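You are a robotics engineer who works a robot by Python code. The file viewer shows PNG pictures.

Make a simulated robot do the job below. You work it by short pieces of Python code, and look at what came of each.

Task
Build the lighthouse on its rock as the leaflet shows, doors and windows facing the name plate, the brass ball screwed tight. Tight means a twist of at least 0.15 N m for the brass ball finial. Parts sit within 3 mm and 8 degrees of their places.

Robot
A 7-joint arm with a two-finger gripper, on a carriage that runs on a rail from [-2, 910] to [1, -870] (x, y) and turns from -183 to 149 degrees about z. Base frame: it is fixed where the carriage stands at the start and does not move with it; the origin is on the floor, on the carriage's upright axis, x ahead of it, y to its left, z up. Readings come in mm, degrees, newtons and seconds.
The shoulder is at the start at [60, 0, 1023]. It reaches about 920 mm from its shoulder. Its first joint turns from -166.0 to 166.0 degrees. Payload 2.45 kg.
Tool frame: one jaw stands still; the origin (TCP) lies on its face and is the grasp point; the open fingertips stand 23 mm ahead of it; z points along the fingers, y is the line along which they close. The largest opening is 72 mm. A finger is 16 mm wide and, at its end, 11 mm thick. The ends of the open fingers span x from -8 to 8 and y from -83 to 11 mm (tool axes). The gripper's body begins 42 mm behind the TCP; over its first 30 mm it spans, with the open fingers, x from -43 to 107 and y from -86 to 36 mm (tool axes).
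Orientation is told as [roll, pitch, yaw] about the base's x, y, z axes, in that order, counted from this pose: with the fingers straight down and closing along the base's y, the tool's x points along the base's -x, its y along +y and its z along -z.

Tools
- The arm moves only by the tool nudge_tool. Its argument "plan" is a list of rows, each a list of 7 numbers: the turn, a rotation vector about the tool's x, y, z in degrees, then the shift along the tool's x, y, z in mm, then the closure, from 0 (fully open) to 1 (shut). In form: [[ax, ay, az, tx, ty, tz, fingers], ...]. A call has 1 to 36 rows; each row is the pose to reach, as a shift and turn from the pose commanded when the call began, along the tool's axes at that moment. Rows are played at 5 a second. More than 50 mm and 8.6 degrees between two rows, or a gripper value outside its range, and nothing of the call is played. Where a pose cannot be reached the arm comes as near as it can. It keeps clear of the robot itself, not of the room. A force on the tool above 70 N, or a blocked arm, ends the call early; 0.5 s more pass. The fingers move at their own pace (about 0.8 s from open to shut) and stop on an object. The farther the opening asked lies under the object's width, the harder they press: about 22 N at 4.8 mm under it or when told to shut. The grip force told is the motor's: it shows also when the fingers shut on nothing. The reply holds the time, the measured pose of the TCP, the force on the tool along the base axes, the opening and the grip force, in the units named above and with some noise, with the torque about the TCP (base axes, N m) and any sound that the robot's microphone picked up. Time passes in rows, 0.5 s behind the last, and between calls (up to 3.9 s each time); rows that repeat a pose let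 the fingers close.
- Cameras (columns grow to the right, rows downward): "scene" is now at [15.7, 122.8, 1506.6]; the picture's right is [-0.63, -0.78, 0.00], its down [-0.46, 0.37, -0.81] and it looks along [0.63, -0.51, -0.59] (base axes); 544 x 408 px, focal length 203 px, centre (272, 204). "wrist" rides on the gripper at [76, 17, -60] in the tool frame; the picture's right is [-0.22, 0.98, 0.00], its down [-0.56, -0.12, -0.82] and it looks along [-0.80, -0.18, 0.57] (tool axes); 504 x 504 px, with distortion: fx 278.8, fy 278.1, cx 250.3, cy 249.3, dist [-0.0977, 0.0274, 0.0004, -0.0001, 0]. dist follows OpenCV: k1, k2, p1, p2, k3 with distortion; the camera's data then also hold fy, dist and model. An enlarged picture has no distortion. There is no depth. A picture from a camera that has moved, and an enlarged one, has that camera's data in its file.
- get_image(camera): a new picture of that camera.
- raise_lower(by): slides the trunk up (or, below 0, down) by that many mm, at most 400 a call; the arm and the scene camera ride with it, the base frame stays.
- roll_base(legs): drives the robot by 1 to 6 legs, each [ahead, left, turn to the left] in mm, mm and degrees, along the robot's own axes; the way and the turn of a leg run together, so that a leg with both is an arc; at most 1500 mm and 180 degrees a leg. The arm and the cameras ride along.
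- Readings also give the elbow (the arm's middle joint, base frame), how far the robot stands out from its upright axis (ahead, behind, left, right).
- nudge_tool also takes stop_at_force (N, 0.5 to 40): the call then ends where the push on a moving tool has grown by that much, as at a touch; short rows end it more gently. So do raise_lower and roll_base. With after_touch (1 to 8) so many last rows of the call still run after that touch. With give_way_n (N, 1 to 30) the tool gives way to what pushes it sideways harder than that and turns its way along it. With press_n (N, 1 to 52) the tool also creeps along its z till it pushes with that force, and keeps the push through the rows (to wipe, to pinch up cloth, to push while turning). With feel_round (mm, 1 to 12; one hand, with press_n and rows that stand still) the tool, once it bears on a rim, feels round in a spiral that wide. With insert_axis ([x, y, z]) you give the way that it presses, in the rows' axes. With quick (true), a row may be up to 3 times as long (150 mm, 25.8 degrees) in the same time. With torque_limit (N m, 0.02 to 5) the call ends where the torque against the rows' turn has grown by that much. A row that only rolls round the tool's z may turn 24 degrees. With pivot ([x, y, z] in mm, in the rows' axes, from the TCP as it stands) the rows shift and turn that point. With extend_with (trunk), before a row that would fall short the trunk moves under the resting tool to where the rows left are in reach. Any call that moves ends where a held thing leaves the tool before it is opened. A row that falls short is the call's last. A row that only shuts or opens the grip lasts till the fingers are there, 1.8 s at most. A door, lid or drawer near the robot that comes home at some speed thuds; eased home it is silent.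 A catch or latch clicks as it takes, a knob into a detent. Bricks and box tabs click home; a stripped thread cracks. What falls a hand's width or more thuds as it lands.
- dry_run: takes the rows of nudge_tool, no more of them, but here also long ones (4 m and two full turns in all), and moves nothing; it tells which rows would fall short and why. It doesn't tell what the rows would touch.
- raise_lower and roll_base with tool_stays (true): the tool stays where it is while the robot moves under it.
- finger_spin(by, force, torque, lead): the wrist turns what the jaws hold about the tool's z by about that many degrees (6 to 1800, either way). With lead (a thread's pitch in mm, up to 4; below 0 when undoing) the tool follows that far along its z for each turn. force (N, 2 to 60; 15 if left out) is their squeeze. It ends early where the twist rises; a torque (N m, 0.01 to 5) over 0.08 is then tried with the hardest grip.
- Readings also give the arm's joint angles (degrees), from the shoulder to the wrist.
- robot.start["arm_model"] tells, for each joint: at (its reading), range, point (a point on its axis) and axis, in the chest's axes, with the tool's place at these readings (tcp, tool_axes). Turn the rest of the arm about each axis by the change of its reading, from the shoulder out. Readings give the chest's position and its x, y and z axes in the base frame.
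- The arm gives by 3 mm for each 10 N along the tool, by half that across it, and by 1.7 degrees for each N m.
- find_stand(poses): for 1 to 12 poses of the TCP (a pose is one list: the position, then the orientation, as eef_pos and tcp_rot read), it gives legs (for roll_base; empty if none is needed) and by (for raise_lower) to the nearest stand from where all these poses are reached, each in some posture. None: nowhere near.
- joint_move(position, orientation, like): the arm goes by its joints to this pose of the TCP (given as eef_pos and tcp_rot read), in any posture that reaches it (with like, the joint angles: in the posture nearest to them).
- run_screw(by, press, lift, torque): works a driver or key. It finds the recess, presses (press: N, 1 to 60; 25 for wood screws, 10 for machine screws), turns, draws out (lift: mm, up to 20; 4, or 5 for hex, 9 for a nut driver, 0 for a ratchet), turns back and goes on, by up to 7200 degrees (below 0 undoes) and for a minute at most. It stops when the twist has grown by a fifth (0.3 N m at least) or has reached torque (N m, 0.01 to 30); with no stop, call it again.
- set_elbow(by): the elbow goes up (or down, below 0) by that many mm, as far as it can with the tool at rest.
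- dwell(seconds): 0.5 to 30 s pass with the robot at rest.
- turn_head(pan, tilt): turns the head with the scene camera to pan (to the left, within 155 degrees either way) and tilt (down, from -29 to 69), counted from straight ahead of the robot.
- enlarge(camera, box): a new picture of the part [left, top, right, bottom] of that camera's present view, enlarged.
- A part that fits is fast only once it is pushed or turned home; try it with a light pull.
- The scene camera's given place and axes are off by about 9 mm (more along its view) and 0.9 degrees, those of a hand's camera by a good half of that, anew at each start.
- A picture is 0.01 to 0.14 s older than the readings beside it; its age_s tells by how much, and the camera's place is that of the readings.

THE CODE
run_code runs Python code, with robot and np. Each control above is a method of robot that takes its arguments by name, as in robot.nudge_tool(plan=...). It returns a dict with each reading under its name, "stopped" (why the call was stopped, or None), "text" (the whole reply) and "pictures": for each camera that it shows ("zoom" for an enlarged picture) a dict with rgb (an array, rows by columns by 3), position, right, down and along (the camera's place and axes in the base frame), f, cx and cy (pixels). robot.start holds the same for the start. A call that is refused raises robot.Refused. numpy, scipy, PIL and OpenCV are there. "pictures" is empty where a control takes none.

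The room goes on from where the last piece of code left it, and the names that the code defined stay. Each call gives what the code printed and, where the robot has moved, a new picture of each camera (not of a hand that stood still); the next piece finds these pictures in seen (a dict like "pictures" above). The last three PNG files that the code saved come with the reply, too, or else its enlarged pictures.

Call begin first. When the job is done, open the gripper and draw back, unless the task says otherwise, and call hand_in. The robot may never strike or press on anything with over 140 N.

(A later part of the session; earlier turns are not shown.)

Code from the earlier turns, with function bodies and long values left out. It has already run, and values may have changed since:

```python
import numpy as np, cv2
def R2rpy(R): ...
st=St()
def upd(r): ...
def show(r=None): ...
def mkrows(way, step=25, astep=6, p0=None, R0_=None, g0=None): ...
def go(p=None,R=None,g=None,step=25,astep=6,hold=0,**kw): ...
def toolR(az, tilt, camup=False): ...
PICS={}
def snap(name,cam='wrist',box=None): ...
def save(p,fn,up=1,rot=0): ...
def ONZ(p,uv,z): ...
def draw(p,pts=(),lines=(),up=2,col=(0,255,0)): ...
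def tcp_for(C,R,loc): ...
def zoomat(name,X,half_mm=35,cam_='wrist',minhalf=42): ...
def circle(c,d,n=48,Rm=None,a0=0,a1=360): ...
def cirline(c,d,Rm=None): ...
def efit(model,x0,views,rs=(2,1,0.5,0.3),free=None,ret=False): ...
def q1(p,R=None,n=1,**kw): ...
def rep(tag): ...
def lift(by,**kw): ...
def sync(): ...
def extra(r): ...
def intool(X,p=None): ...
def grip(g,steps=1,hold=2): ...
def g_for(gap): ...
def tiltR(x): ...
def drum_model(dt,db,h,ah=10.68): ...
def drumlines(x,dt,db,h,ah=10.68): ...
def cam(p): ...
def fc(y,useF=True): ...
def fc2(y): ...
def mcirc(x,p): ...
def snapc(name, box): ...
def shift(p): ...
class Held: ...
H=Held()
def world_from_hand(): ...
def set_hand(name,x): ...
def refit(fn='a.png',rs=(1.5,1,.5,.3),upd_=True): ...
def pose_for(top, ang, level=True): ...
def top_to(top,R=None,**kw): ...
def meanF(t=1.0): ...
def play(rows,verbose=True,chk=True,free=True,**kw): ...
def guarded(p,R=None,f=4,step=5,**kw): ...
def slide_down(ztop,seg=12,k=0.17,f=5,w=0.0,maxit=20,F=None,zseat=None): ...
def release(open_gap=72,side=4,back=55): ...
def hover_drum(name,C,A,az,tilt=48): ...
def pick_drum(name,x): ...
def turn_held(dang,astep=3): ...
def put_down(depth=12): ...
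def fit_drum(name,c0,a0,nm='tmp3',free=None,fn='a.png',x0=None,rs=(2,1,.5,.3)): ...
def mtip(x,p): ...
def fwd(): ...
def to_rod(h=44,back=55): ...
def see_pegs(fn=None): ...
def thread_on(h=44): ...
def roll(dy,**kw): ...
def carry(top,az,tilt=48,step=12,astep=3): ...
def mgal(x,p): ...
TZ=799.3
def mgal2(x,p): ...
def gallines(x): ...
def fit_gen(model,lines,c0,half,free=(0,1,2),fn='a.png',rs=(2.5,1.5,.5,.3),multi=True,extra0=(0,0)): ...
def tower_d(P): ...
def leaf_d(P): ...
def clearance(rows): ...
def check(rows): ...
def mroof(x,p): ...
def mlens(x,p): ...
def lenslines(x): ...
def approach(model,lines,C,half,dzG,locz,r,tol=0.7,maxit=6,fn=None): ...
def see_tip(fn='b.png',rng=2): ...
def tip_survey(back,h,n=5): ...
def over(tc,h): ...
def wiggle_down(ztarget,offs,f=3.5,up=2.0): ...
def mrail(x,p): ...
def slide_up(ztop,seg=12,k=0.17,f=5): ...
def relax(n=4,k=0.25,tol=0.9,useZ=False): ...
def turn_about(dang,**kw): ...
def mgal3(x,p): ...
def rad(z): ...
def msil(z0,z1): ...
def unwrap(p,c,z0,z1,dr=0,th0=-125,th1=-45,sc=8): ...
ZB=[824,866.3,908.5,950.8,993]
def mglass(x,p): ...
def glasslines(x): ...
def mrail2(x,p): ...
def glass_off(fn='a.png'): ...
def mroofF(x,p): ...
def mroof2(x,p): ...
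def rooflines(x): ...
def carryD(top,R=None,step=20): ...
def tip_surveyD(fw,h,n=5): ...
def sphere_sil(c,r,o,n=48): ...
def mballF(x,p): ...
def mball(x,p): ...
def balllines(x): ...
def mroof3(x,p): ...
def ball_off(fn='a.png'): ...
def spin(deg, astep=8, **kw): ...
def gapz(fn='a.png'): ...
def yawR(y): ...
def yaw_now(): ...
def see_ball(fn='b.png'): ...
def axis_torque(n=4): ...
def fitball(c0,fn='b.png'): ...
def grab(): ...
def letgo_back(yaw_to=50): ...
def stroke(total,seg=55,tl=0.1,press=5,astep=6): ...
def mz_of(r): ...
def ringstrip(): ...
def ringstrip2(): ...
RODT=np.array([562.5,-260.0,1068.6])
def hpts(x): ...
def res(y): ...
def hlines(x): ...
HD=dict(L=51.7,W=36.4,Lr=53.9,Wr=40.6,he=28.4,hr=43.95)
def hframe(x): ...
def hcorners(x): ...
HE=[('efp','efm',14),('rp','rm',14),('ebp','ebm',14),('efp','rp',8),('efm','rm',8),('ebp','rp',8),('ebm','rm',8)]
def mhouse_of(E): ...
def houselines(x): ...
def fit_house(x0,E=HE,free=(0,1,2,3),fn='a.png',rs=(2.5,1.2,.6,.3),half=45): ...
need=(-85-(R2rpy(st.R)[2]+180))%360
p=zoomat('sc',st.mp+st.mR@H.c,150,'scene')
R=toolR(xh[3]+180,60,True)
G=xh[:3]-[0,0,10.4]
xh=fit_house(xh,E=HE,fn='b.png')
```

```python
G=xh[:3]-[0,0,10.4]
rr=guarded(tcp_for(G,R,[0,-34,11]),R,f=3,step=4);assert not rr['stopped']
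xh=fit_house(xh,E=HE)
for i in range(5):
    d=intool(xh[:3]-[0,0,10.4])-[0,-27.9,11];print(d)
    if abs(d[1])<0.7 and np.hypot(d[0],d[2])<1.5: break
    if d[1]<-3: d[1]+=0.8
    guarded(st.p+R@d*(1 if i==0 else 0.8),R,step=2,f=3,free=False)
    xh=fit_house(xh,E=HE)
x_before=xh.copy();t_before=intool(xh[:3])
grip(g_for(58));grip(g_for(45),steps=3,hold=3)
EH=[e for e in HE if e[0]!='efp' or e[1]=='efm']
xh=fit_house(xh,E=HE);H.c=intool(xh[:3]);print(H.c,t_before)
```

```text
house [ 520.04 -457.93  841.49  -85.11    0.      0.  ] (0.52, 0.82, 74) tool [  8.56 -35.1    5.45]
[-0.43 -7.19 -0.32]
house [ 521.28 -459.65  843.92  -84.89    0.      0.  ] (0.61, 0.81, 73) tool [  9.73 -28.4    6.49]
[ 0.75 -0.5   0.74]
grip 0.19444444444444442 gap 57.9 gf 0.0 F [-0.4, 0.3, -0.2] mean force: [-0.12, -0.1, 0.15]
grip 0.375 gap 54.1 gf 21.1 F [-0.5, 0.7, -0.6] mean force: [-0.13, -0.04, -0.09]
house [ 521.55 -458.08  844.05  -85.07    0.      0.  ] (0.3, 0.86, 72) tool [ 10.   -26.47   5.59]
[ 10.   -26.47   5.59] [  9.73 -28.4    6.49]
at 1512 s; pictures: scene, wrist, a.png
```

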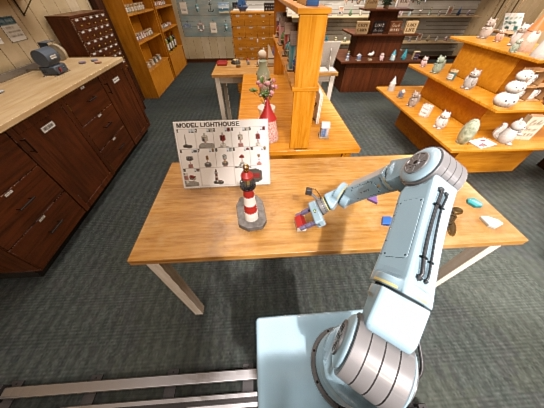

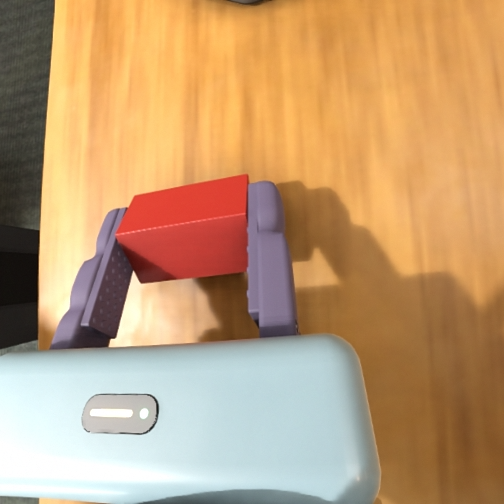

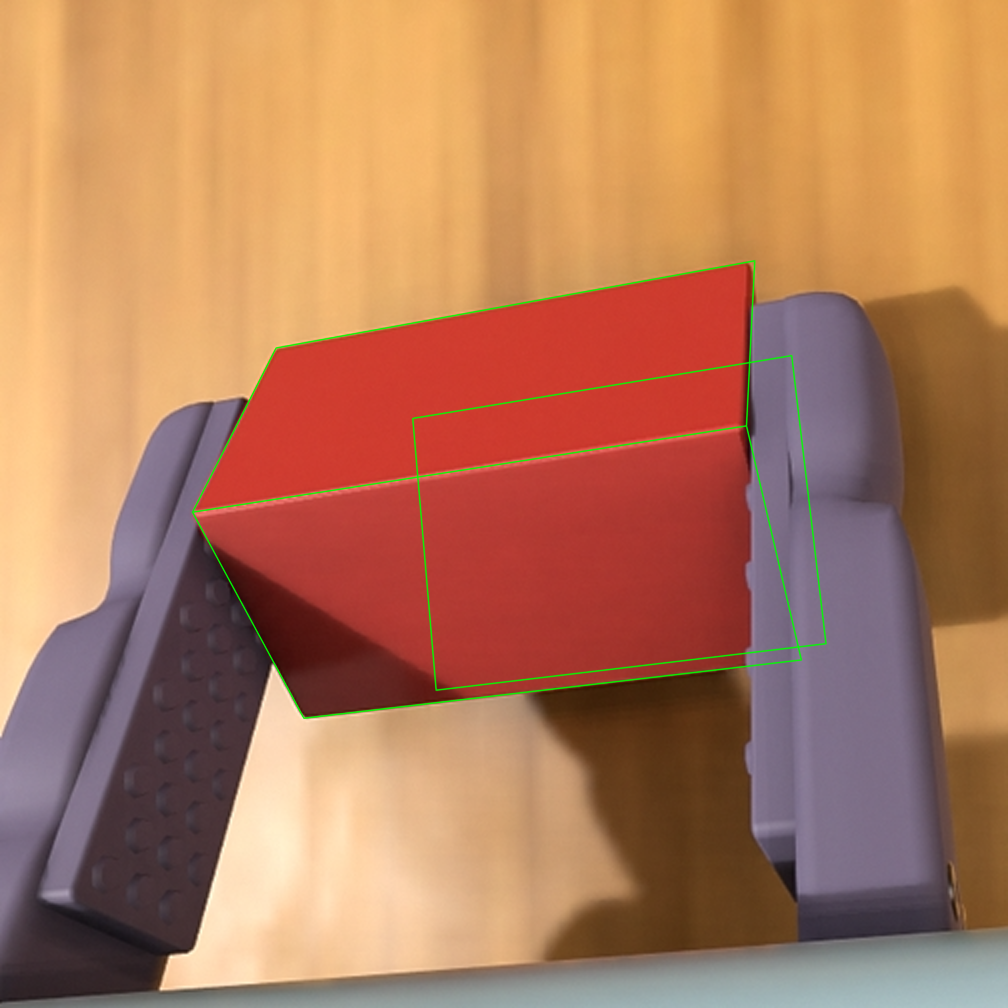

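```python
H.c=np.array([8.8,-27.2,6.8])
guarded(st.p+[0,0,45],f=5,step=5)
a=np.radians(5);u=np.array([np.cos(a),np.sin(a),0])
PEG=np.array([[*(RODT+u*63.6)[:2],829.5],[*(RODT+u*91.7)[:2],829.5]])
PM=PEG.mean(0)
carry([*(PM-fwd()*110)[:2],885],95,60,step=15)
upd(robot.dwell(seconds=.5));show()
out,a=see_pegs('a.png');PICS['pg0']=PICS['pegs']
carry([*(PM-fwd()*50)[:2],882],95,60,step=10)
upd(robot.dwell(seconds=.5));show()
out,a=see_pegs('b.png');PICS['pg1']=PICS['pegs']
xh=fit_house([*(st.mp+st.mR@H.c),-85,0,0],E=HE,fn=None)
```

```text
t 1517.4 pos [676.5, -372.4, 882.7] rot [0.2, 60.2, -84.7] F [0.4, -0.1, 0.3] M [-0.03, -0.01, 0.03] gap 54.1 gf 21.2 stopped None
   q [19.9, 66.6, 30.8, 73.1, 17.2, 70.9, 38.9] elbow [431.7, -600.7, 1155.8]
pegs [ 623.44 -251.72  826.5   651.55 -248.57  826.5 ] 28.28605814599859 6.401672972470558
t 1519.7 pos [672.1, -311.1, 877.2] rot [0.2, 60.2, -84.7] F [0.0, -0.3, -0.1] M [-0.01, -0.02, -0.02] gap 54.1 gf 21.5 stopped None
   q [14.9, 66.5, 31.4, 74.8, 22.1, 64.3, 41.5] elbow [439.4, -569.6, 1156.4]
pegs [ 625.05 -252.8   826.5   652.96 -249.69  826.5 ] 28.082022858417474 6.37233805901211
house [ 644.85 -303.64  883.09  -85.09    0.      0.  ] (0.42, 0.85, 72) tool [ 10.05 -26.46   5.61]
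at 1520 s; pictures: scene, wrist, a.png, b.png
```

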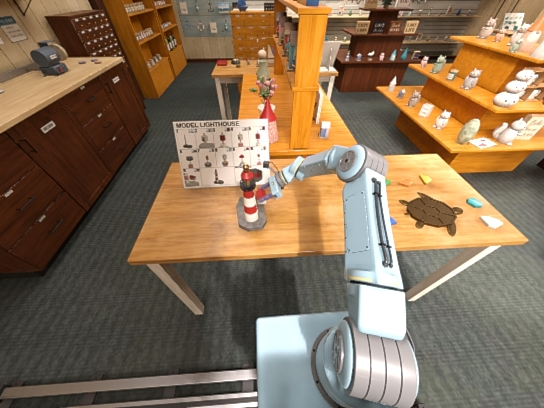

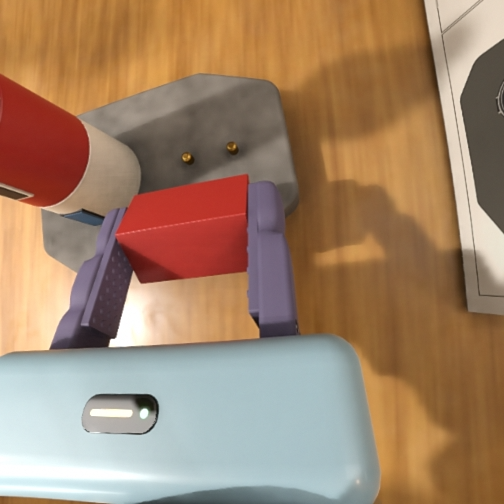

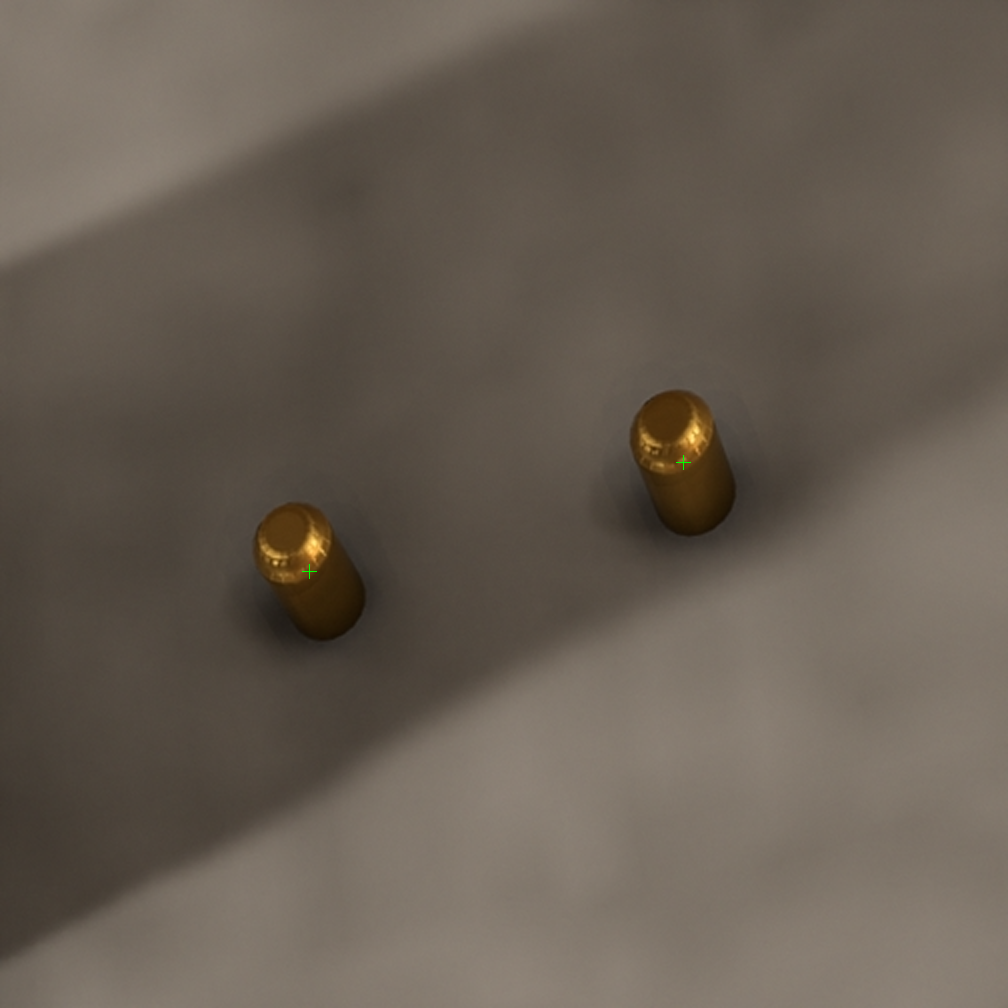

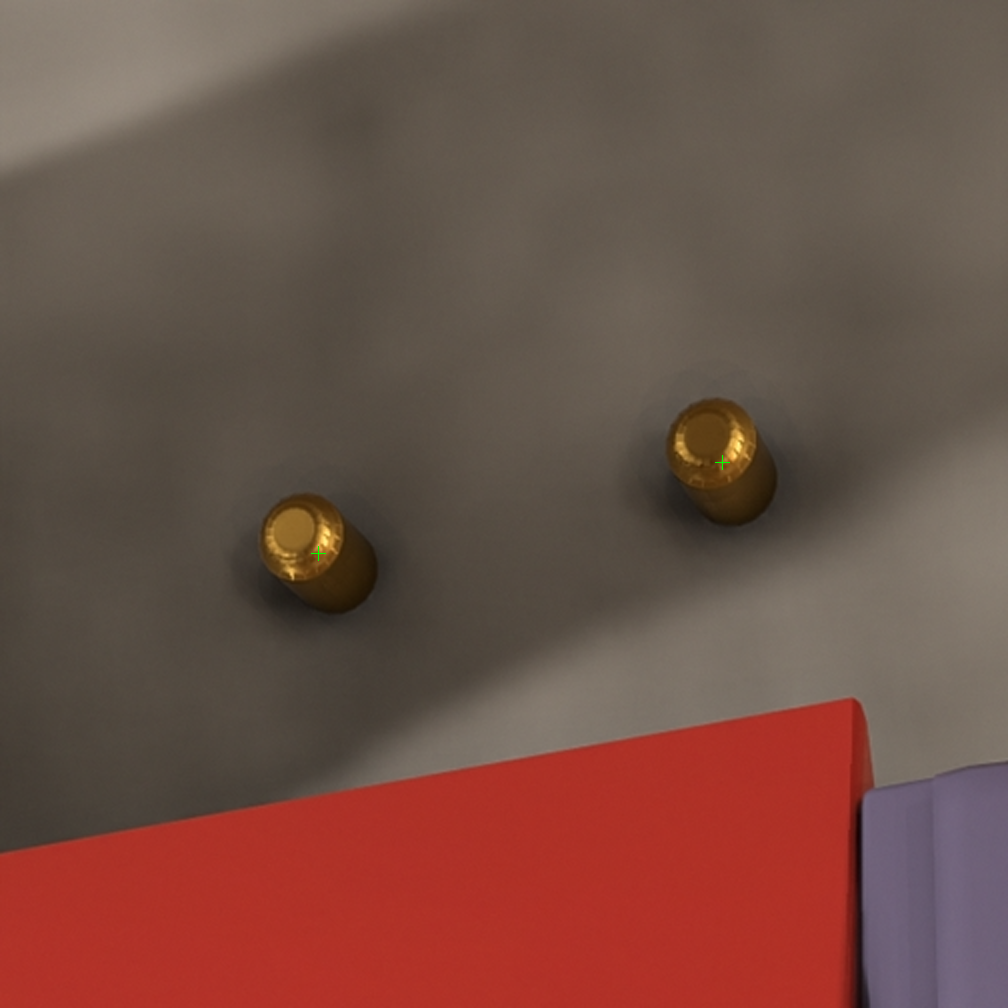

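```python
A=[(284,528),(666,416)];B=[(293,527),(708,432)]
for z in (829,831,833):
    for nm,U in (('pg0',A),('pg1',B)):
        W=np.array([ONZ(PICS[nm],np.array(u)/2,z) for u in U]);d=W[1]-W[0];print(z,nm,W.mean(0),np.linalg.norm(d),np.degrees(np.arctan2(d[1],d[0])))
def mpegs(x,p):
    a=np.radians(x[3]);u=np.array([np.cos(a),np.sin(a),0]);o=cam(p)[0];S=[]
    for s in(-1,1):
        c=np.array(x[:3])+u*s*x[4]/2;a0=np.degrees(np.arctan2(o[1]-c[1],o[0]-c[0]))
        S+=[circle(c,x[5],n=16),circle(c-[0,0,x[6]],x[7],n=14,a0=a0-80,a1=a0+80),circle(c-[0,0,x[8]],x[7],n=14,a0=a0+100,a1=a0+260)]
    return np.vstack([s[0] for s in S]),np.vstack([s[1] for s in S])
def peglines(x):
    a=np.radians(x[3]);u=np.array([np.cos(a),np.sin(a),0]);L=[]
    for s in(-1,1):
        c=np.array(x[:3])+u*s*x[4]/2;L+=[cirline(c,x[5]),cirline(c-[0,0,x[6]],x[7]),cirline(c-[0,0,x[8]],x[7])]
    return L
ims=[]
for nm,U in (('pg0',A),('pg1',B)):
    W=np.array([ONZ(PICS[nm],np.array(u)/2,831) for u in U])
    x,q=efit(mpegs,[*W.mean(0),6.4,np.linalg.norm(W[1]-W[0]),2.7,8.5,5.6,2],[PICS[nm]],rs=(.8,.5,.3),free=[0,1,3,4,5,6,7,8]);print(x,q)
    ims.append(draw(PICS[nm],lines=peglines(x))[300:750])
save(np.vstack(ims),'a.png')
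```

```text
829 pg0 [ 636.88 -248.63  829.  ] 28.577283689780515 6.3781808559573685
829 pg1 [ 638.53 -250.35  829.  ] 28.51626851112022 6.354343787164907
831 pg0 [ 637.63 -250.37  831.  ] 28.20826249238532 6.37818085595734
831 pg1 [ 639.23 -251.31  831.  ] 28.13447742016539 6.354343787164916
833 pg0 [ 638.39 -252.1   833.  ] 27.83924129499024 6.378180855957343
833 pg1 [ 639.92 -252.27  833.  ] 27.752686329210444 6.354343787164952
[ 637.61 -250.47  831.      6.45   28.21    3.79    7.32    5.83    1.21] (0.16, 0.91, 88)
[ 639.24 -251.58  831.      6.32   27.98    3.02    6.91    5.83    1.02] (0.14, 0.93, 88)
at 1520 s; pictures: a.png
```

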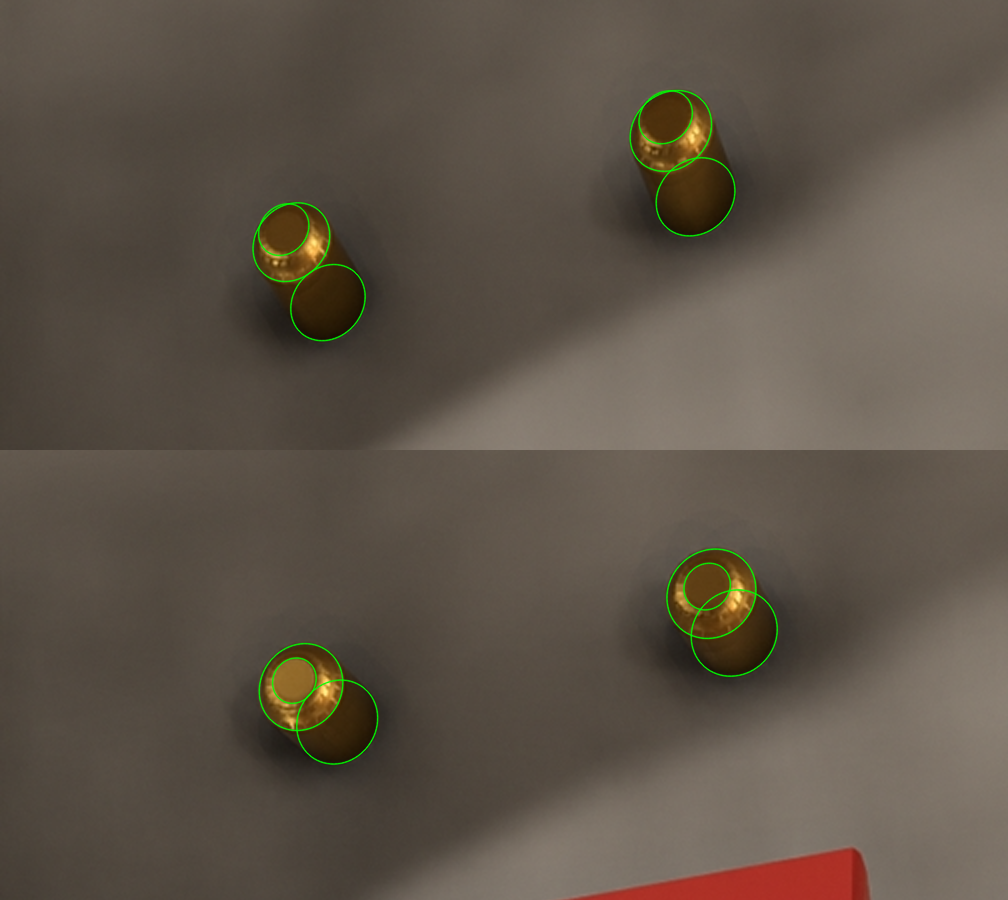

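```python
PM=np.array([639.2,-251.6,831.5]);PA=6.35
T=[];Tr=[];An=[]
for i in range(5):
    dz=[0,3,-1,2,1][i];db=[0,2,4,1,3][i]
    Rn=toolR(96.4,60,True)
    play(mkrows([(np.array([*(PM-fwd()*(44+db))[:2],881+dz])-Rn@H.c,Rn,st.grip)],step=10),verbose=False,free=False)
    upd(robot.dwell(seconds=.5))
    p=zoomat('pegs',PM,28);best=None
    for dx in(-1.5,0,1.5):
        for dy in(-1.5,0,1.5):
            try: x,q=efit(mpegs,[PM[0]+dx,PM[1]+dy,831.5,PA,28,3.05,7.1,5.83,1.1],[p],rs=(.8,.5,.3),free=[0,1,3])
            except Exception: continue
            if best is None or q[1]*q[2]-q[0]*10>best[1][1]*best[1][2]-best[1][0]*10: best=(x,q)
    x,q=best;print(x[:4],q,x[:3]-(st.mp-st.p));Tr.append(x[:3]);T.append(x[:3]-(st.mp-st.p));An.append(x[3])
pc=np.mean(T,0);pr=np.mean(Tr,0);print(pc,np.std(T,0),pr,np.mean(An))
save(draw(p,lines=peglines(x)),'a.png')
xh=fit_house([*(st.mp+st.mR@H.c),-83.6,0,0],E=HE,fn=None)
rows=mkrows([(top_to([*pc[:2],880]),st.R,st.grip)],step=4);print(check(rows),clearance(rows))
```

```text
[ 638.71 -251.07  831.5     6.32] (0.27, 0.9, 88) [ 639.42 -250.2   831.68]
[ 638.87 -251.21  831.5     6.24] (0.26, 0.9, 88) [ 639.18 -251.92  831.68]
[ 639.84 -250.84  831.5     6.31] (0.25, 0.9, 88) [ 639.47 -252.04  831.18]
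[ 638.96 -251.1   831.5     6.29] (0.31, 0.91, 88) [ 638.75 -251.91  831.38]
[ 639.13 -251.78  831.5     6.3 ] (0.26, 0.91, 88) [ 639.24 -251.68  830.98]
[ 639.21 -251.55  831.38] [0.25 0.69 0.28] [ 639.1 -251.2  831.5] 6.2908852594480695
house [ 645.25 -298.61  884.38  -83.99    0.      0.  ] (0.34, 0.94, 71) tool [ 10.21 -26.34   5.53]
every row is in reach {'tower': (71.5, 11), 'leaf': (80.4, 11)}
at 1525 s; pictures: scene, wrist, a.png
```

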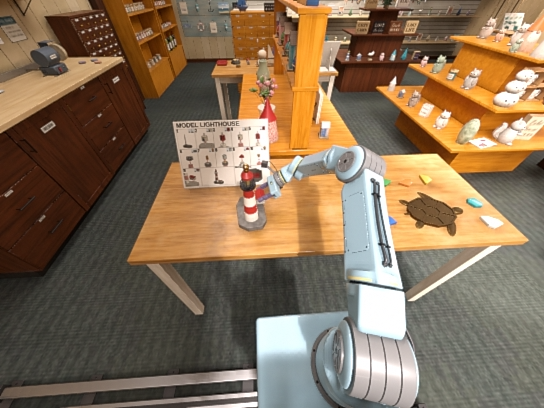

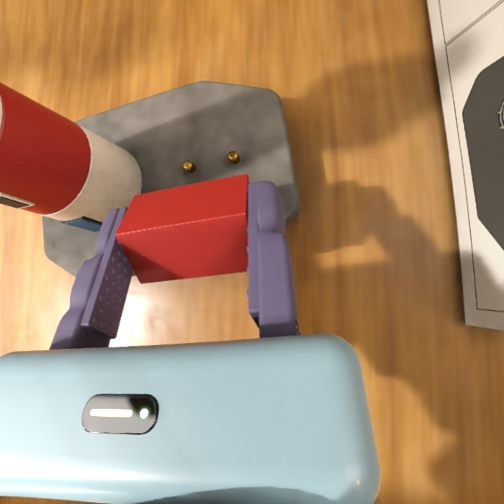

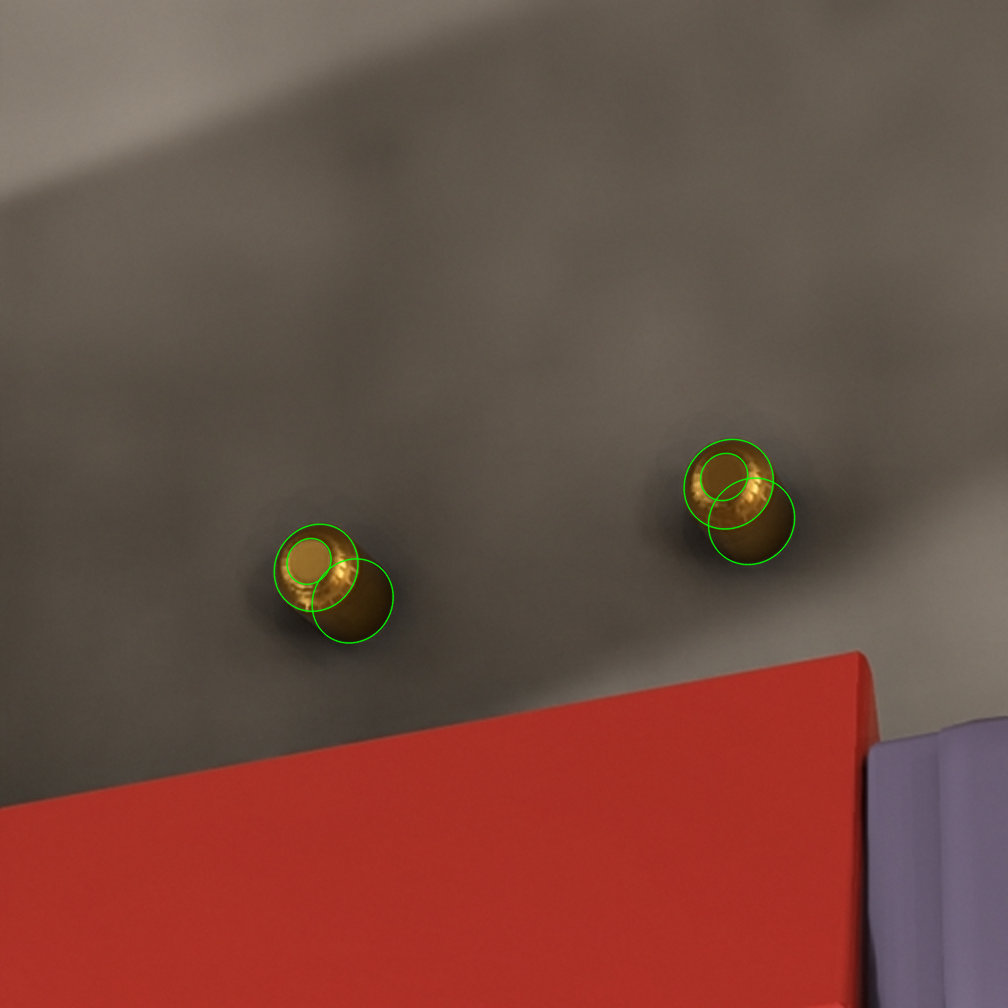

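```python
r=guarded(top_to([*(pc-fwd()*16)[:2],880.5]),f=2,step=3,free=False)
print(meanF(),st.mp+st.mR@H.c)
p=zoomat('sc',[610,-270,880],70,'scene',minhalf=20);save(p,'b.png',2)
p=snap('w','wrist',(0,120,280,400));save(p,'a.png',2)
```

```text
[-0.44  0.23 -0.63] [ 641.45 -267.3   880.43]
at 1528 s; pictures: scene, wrist, b.png, a.png
```

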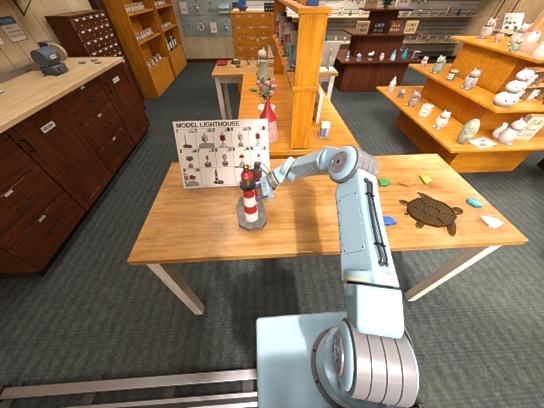

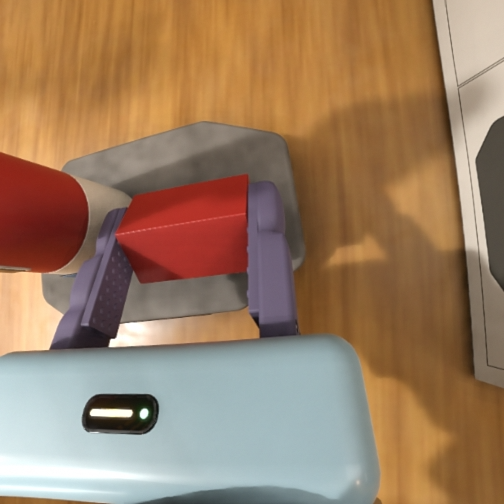

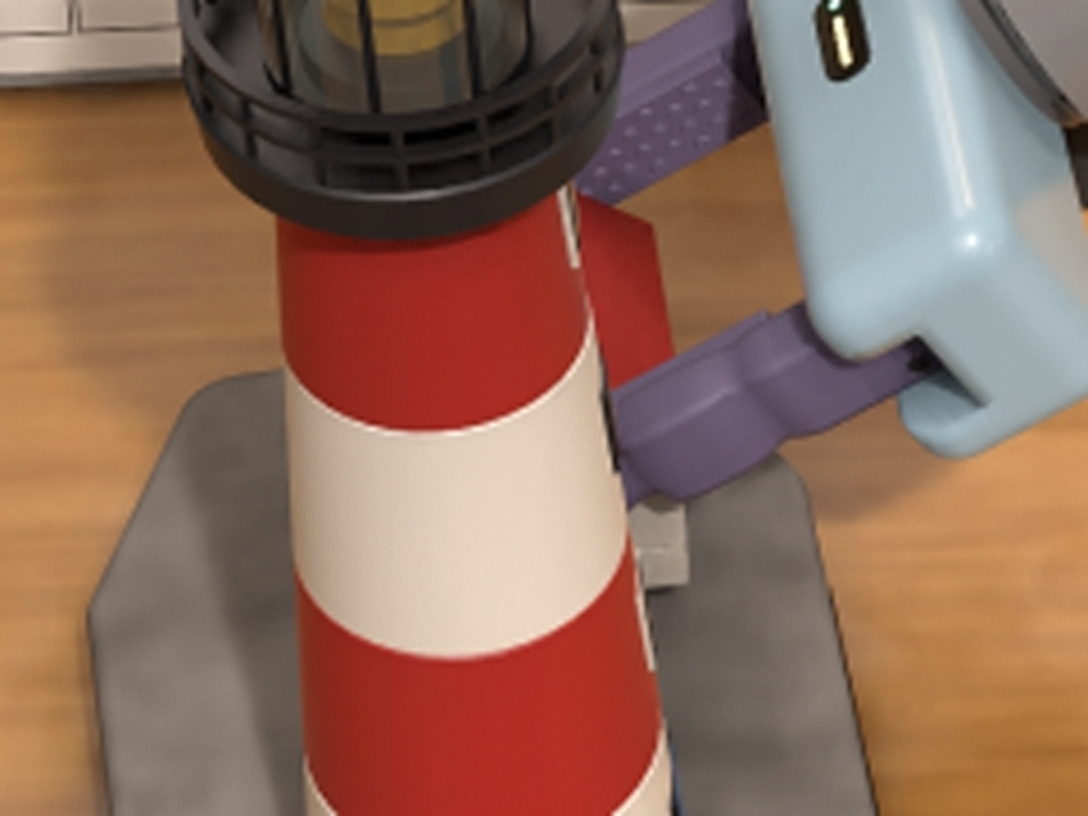

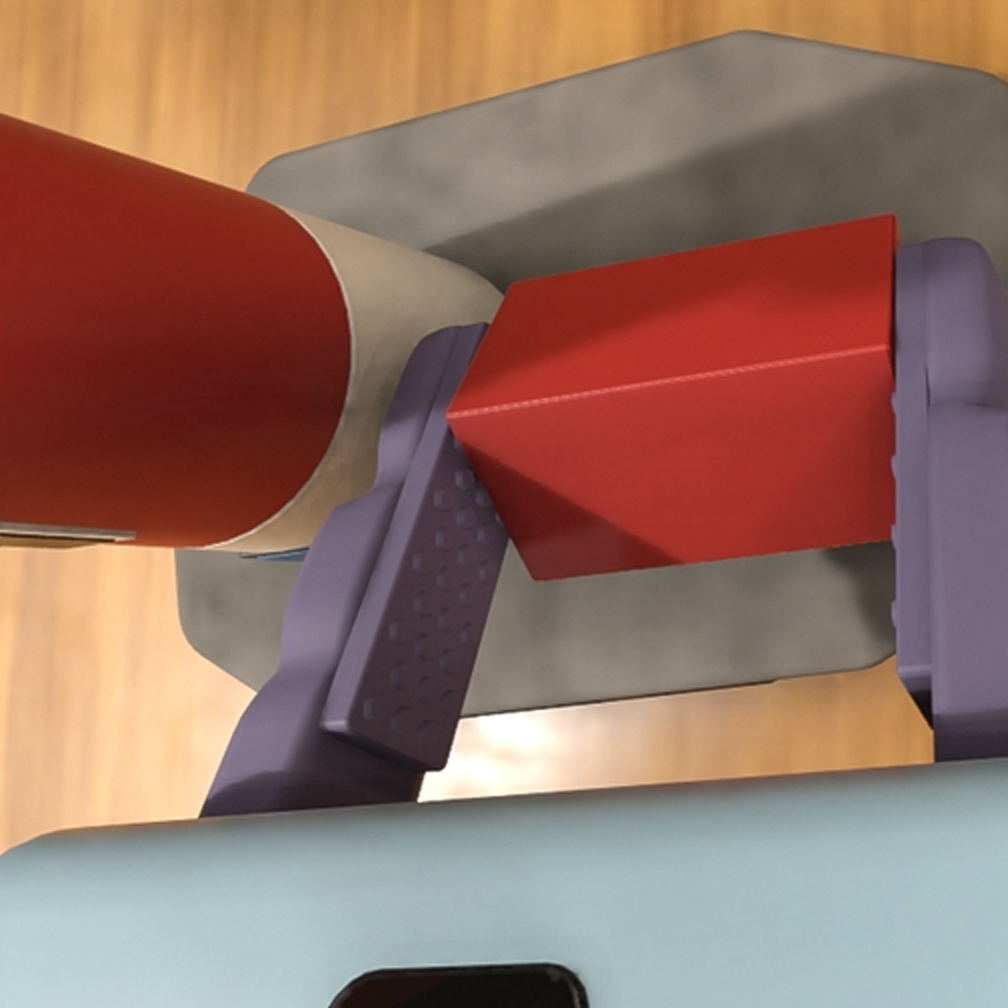

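```python
r=guarded(top_to([*pc[:2],879.5]),f=2,step=3,free=False)
print(meanF(),st.mp+st.mR@H.c)
if not r['stopped']:
    r=guarded(top_to([*pc[:2],863]),f=3.5,step=1.2,free=False)
    print(meanF(),st.mp+st.mR@H.c,st.last['moment'])
xh=fit_house([*(st.mp+st.mR@H.c),-83.6,0,0],E=HE,fn=None)
p=snap('w','wrist',(0,90,320,410));save(p,'a.png',2)
```

```text
[-0.16  0.07 -0.5 ] [ 638.95 -252.2   880.73]
STOPPED stopped in row 12: the force on the tool changed by as much as was ask [ 667.  -258.4  864. ] [-0.6, 0.2, 1.2]
[0.24 0.14 0.19] [ 638.87 -251.05  868.23] [-0.01, -0.01, -0.02]
house [ 639.66 -251.53  869.92  -84.21    0.      0.  ] (0.44, 0.74, 72) tool [  9.99 -26.46   5.48]
at 1535 s; pictures: scene, wrist, a.png
```

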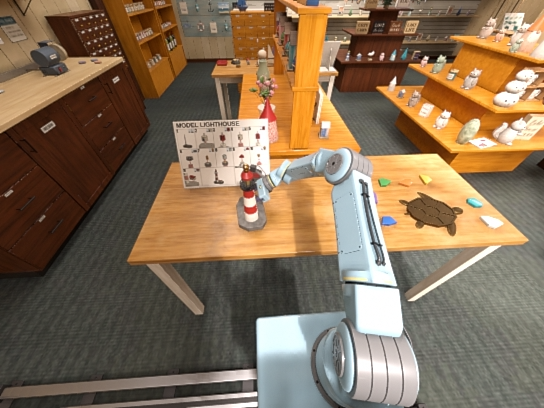

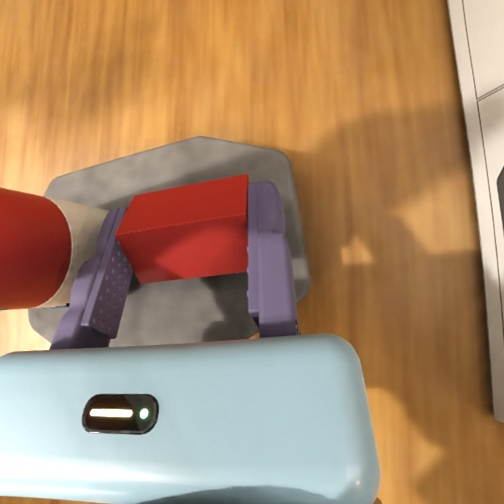

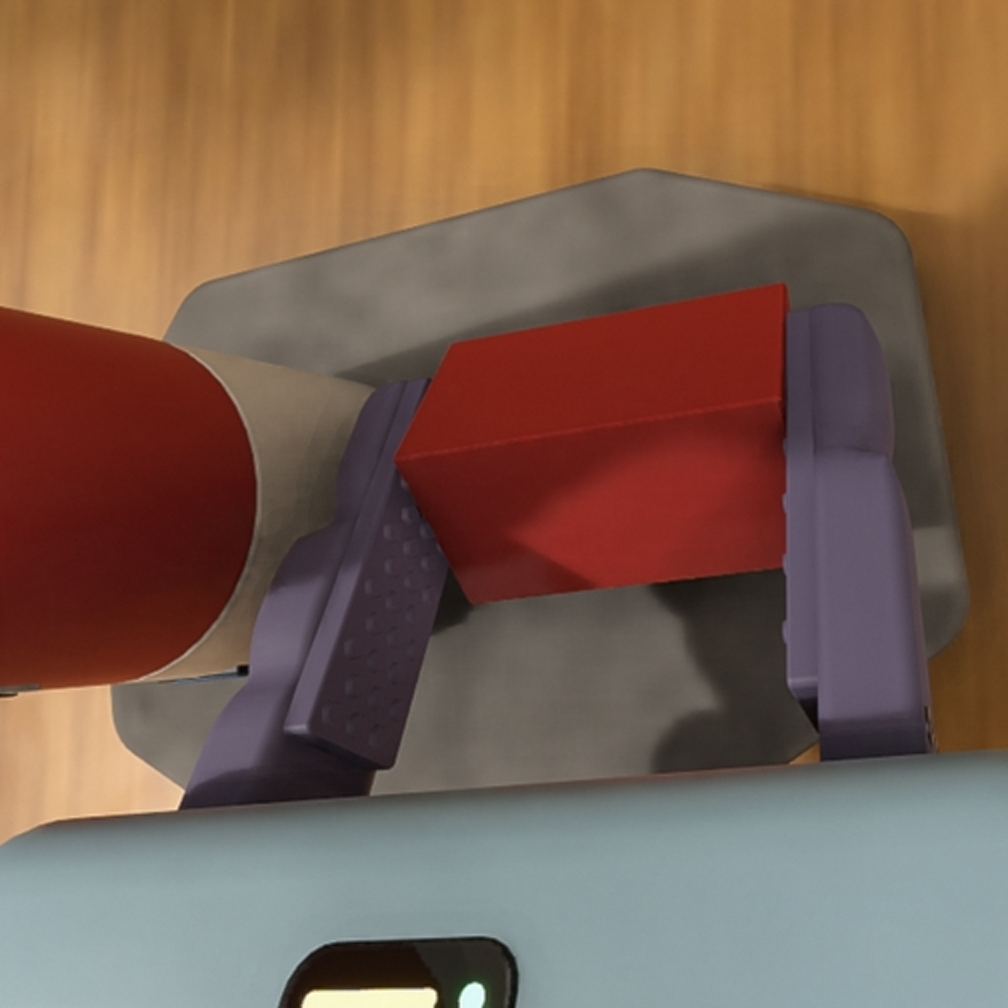

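```python
r=guarded(st.p+[0,0,-4],f=7,step=1,free=False);print(meanF(),st.mp+st.mR@H.c)
grip(g_for(60),steps=3,hold=3);sync()
guarded(st.p+st.R@[0,2.5,0],f=3,step=1.5)
guarded(st.p+st.R@[0,0,-70],f=3,step=4)
show()
HD.update(Lr=55,Wr=41.4,L=52,W=37,he=28,hr=43.6)
xh=fit_house([639,-251.3,868,-83.7,0,0],E=HE,free=range(6),fn='a.png')
xh=fit_house([639,-251.3,868,-83.7,0,0],E=HE,fn='a.png')
```

```text
STOPPED stopped in row 4: the force on the tool changed by as much as was aske [ 666.6 -258.4  864. ] [-0.6, -0.1, 0.5]
[0.08 0.1  0.16] [ 638.45 -251.1   868.23]
grip 0.16666666666666663 gap 59.7 gf 0.0 F [1.2, 0.6, 0.1] mean force: [0.8, 0.4, 0.18]
t 1543.8 pos [676.4, -319.8, 898.6] rot [0.2, 60.3, -83.7] F [0.2, -0.2, 0.1] M [-0.03, 0.03, 0.01] gap 59.7 gf 0.2 stopped None
   q [15.3, 65.0, 31.3, 73.1, 19.7, 68.2, 42.3] elbow [434.2, -568.1, 1166.4]
house [ 638.4  -252.57  866.93  -83.65    0.84    0.33] (0.38, 0.95, 74) tool [  7.67 -30.66  77.25]
house [ 638.53 -252.58  867.46  -83.65    0.      0.  ] (0.27, 0.77, 74) tool [  8.11 -30.54  76.97]
at 1544 s; pictures: scene, wrist, a.png
```

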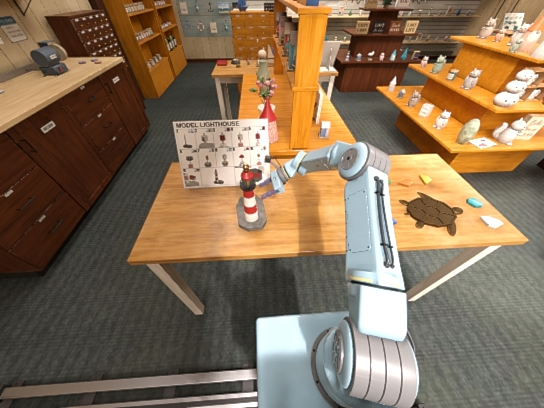

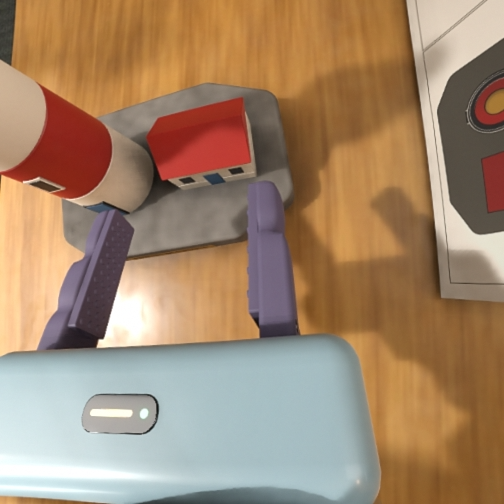

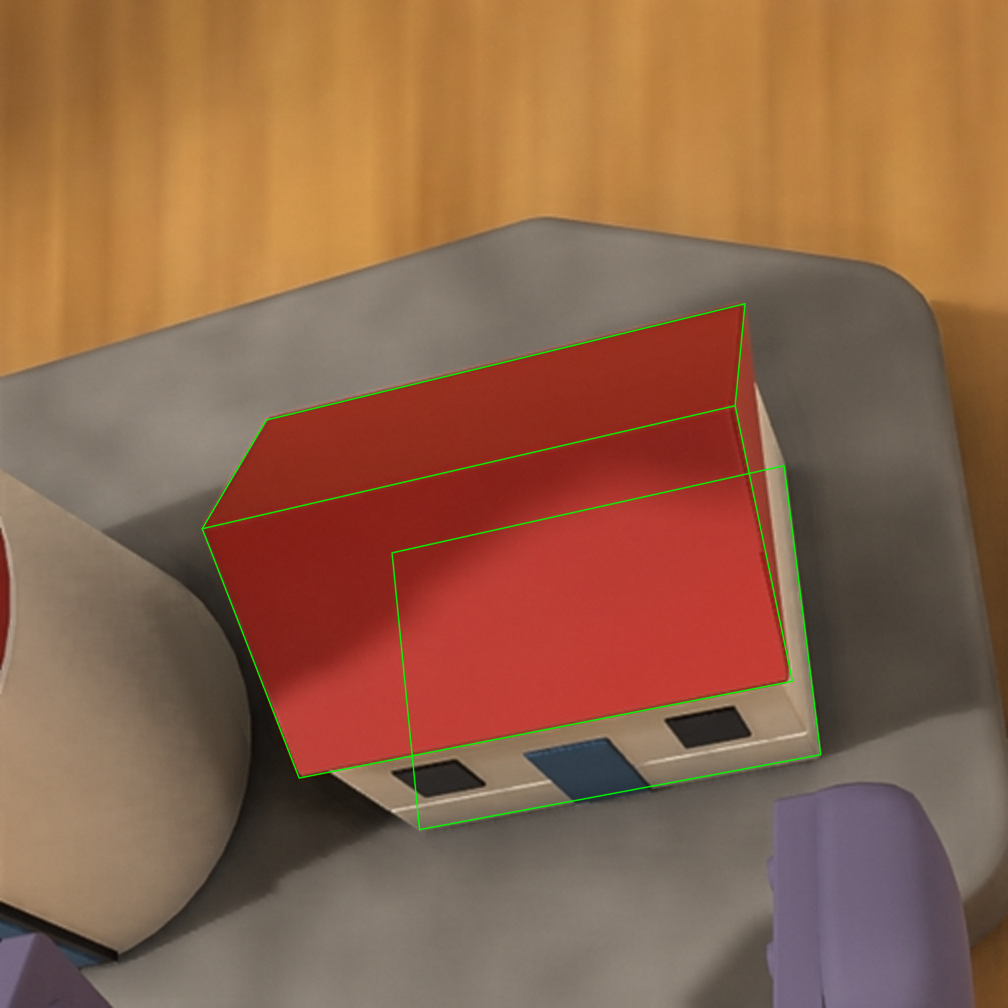

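```python
go(st.p+st.R@[0,0,-60],g=0,verbose=False)
go([625,-470,1000],toolR(95,75,True),verbose=False)
go([610,-490,1020],toolR(95,102,True),hold=1)
p=snap('fin0','wrist');print(cam(p)[0])
p=zoomat('finF',[585,-270,930],135);save(p,'a.png',2)
p=zoomat('finS',[585,-260,950],170,'scene');save(p,'b.png',2)
```

```text
t 1547.8 pos [610.9, -491.3, 1022.0] rot [179.5, 78.3, 94.6] F [-0.3, 0.6, -0.9] M [0.01, 0.0, 0.03] gap 71.7 gf 0.1 stopped None
   q [44.7, 67.6, 48.2, 84.8, 20.5, 100.6, 20.7] elbow [358.0, -742.0, 1154.4]
[ 635.1  -565.81 1089.53]
at 1548 s; pictures: scene, wrist, a.png, b.png
```

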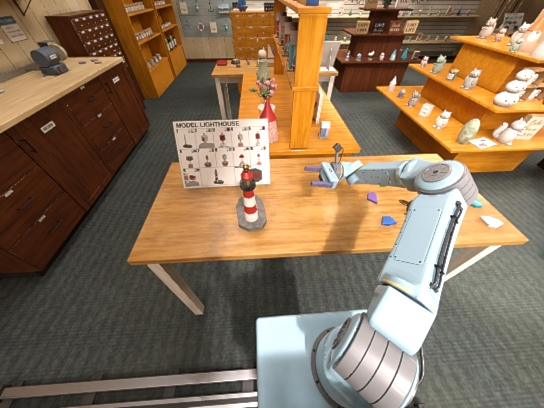

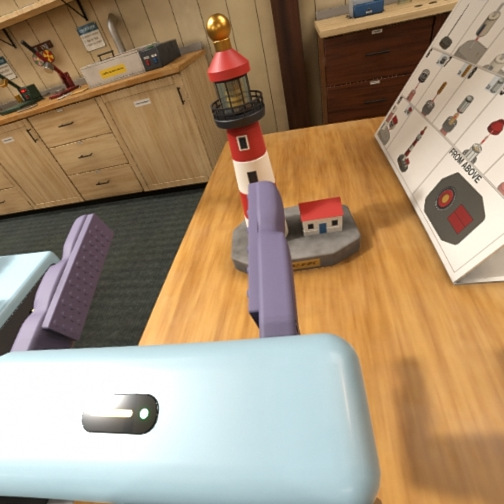

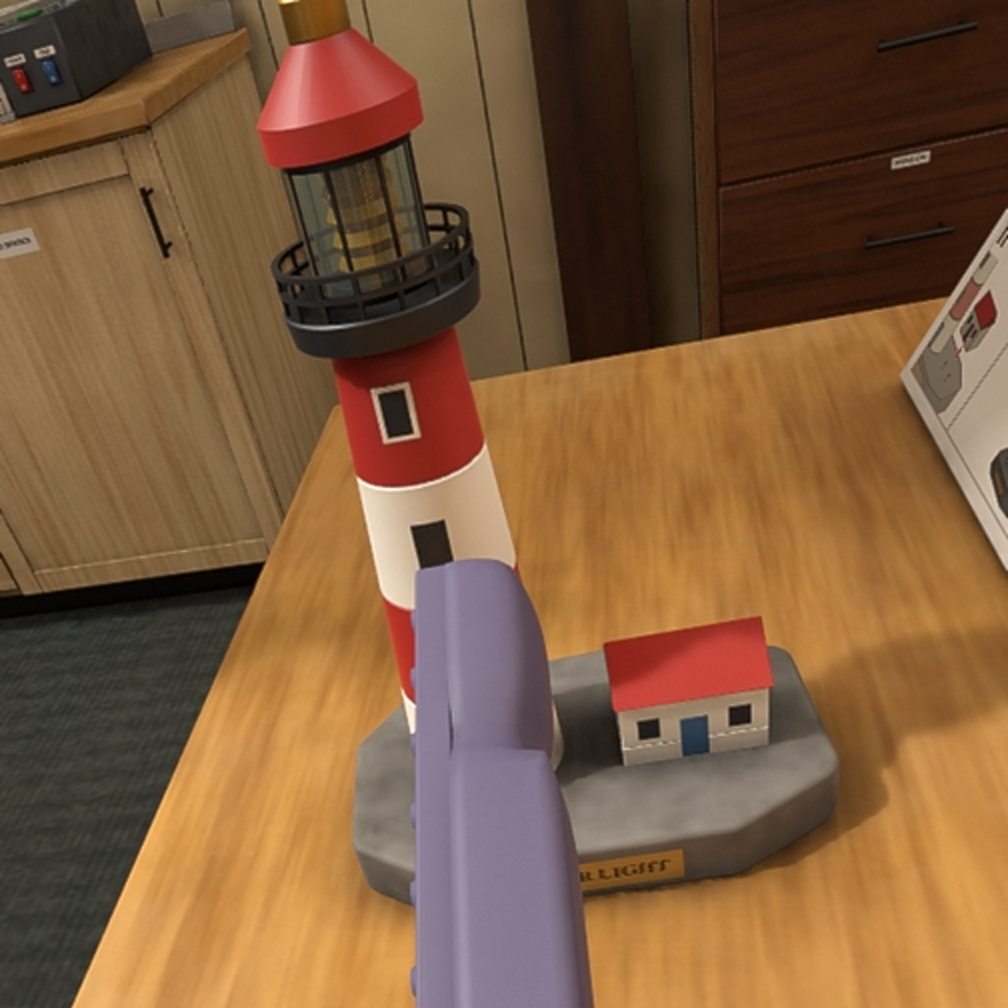

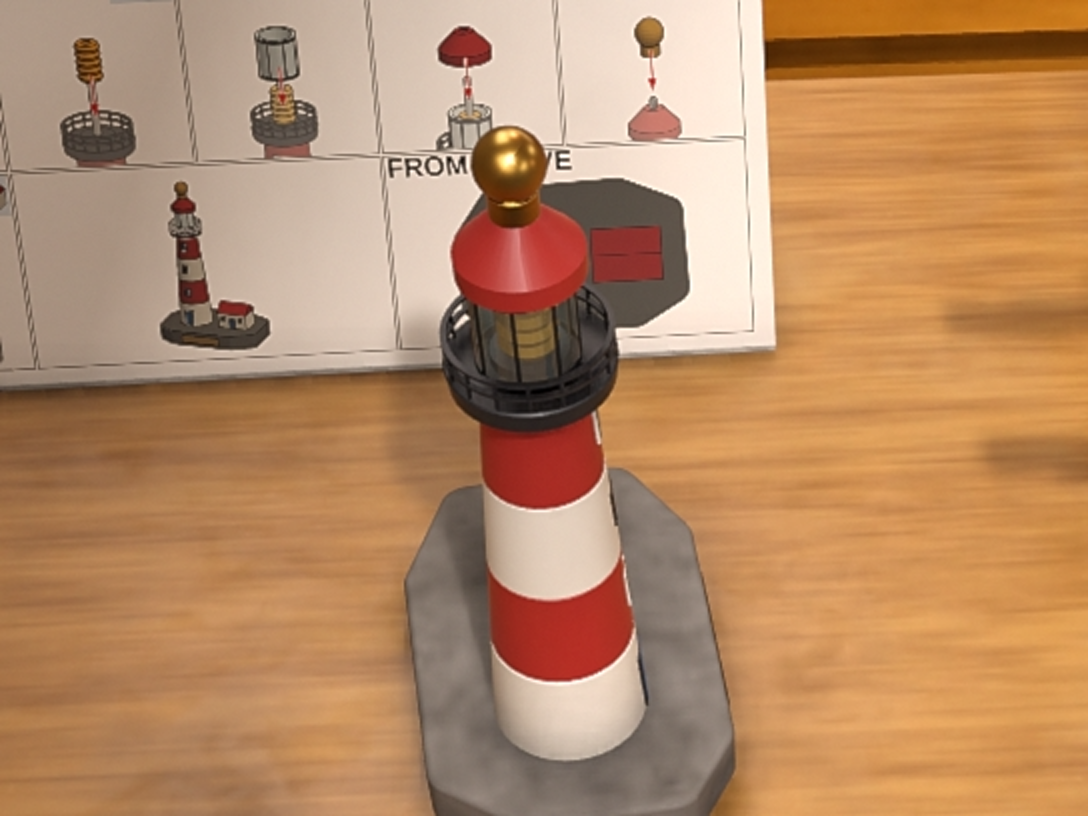

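```python
go([585,-440,1000],toolR(82,98,True),hold=1)
p=snap('fin0','wrist');print(cam(p)[0])
p=zoomat('finF',[563,-270,925],115);save(p,'b.png',2)
rows_=[]
for k in range(3,-1,-1):
    z1=ZB[k+1]-4 if k<3 else 983
    x,q=efit(msil(ZB[k]+4,z1),[562.5,-260,0],[p],rs=(3,1.5,.7),free=[0,2]);print(k,x,q)
    im=unwrap(p,x,ZB[k],ZB[k+1],x[2],th0=-123.7,th1=-43.7).copy()
    for a in range(0,80,10): cv2.line(im,(a*8,0),(a*8,12 if a!=40 else 300),(0,255,0),1)
    rows_.append(im)
save(np.vstack(rows_),'a.png')
```

```text
t 1549.0 pos [584.3, -440.9, 1000.7] rot [179.5, 82.0, 81.4] F [0.4, 0.0, 0.4] M [-0.01, 0.0, 0.0] gap 71.7 gf 0.0 stopped None
   q [45.7, 62.1, 46.4, 103.4, 43.7, 78.6, 11.2] elbow [345.8, -737.8, 1191.0]
[ 591.52 -514.5  1073.01]
3 [ 562.54 -260.      0.13] (0.26, 1.0, 20)
2 [ 562.79 -260.      0.39] (0.0, 1.0, 20)
1 [ 562.79 -260.     -0.34] (0.23, 0.75, 20)
0 [ 560.78 -260.     -1.72] (0.02, 0.87, 15)
at 1549 s; pictures: scene, wrist, b.png, a.png
```

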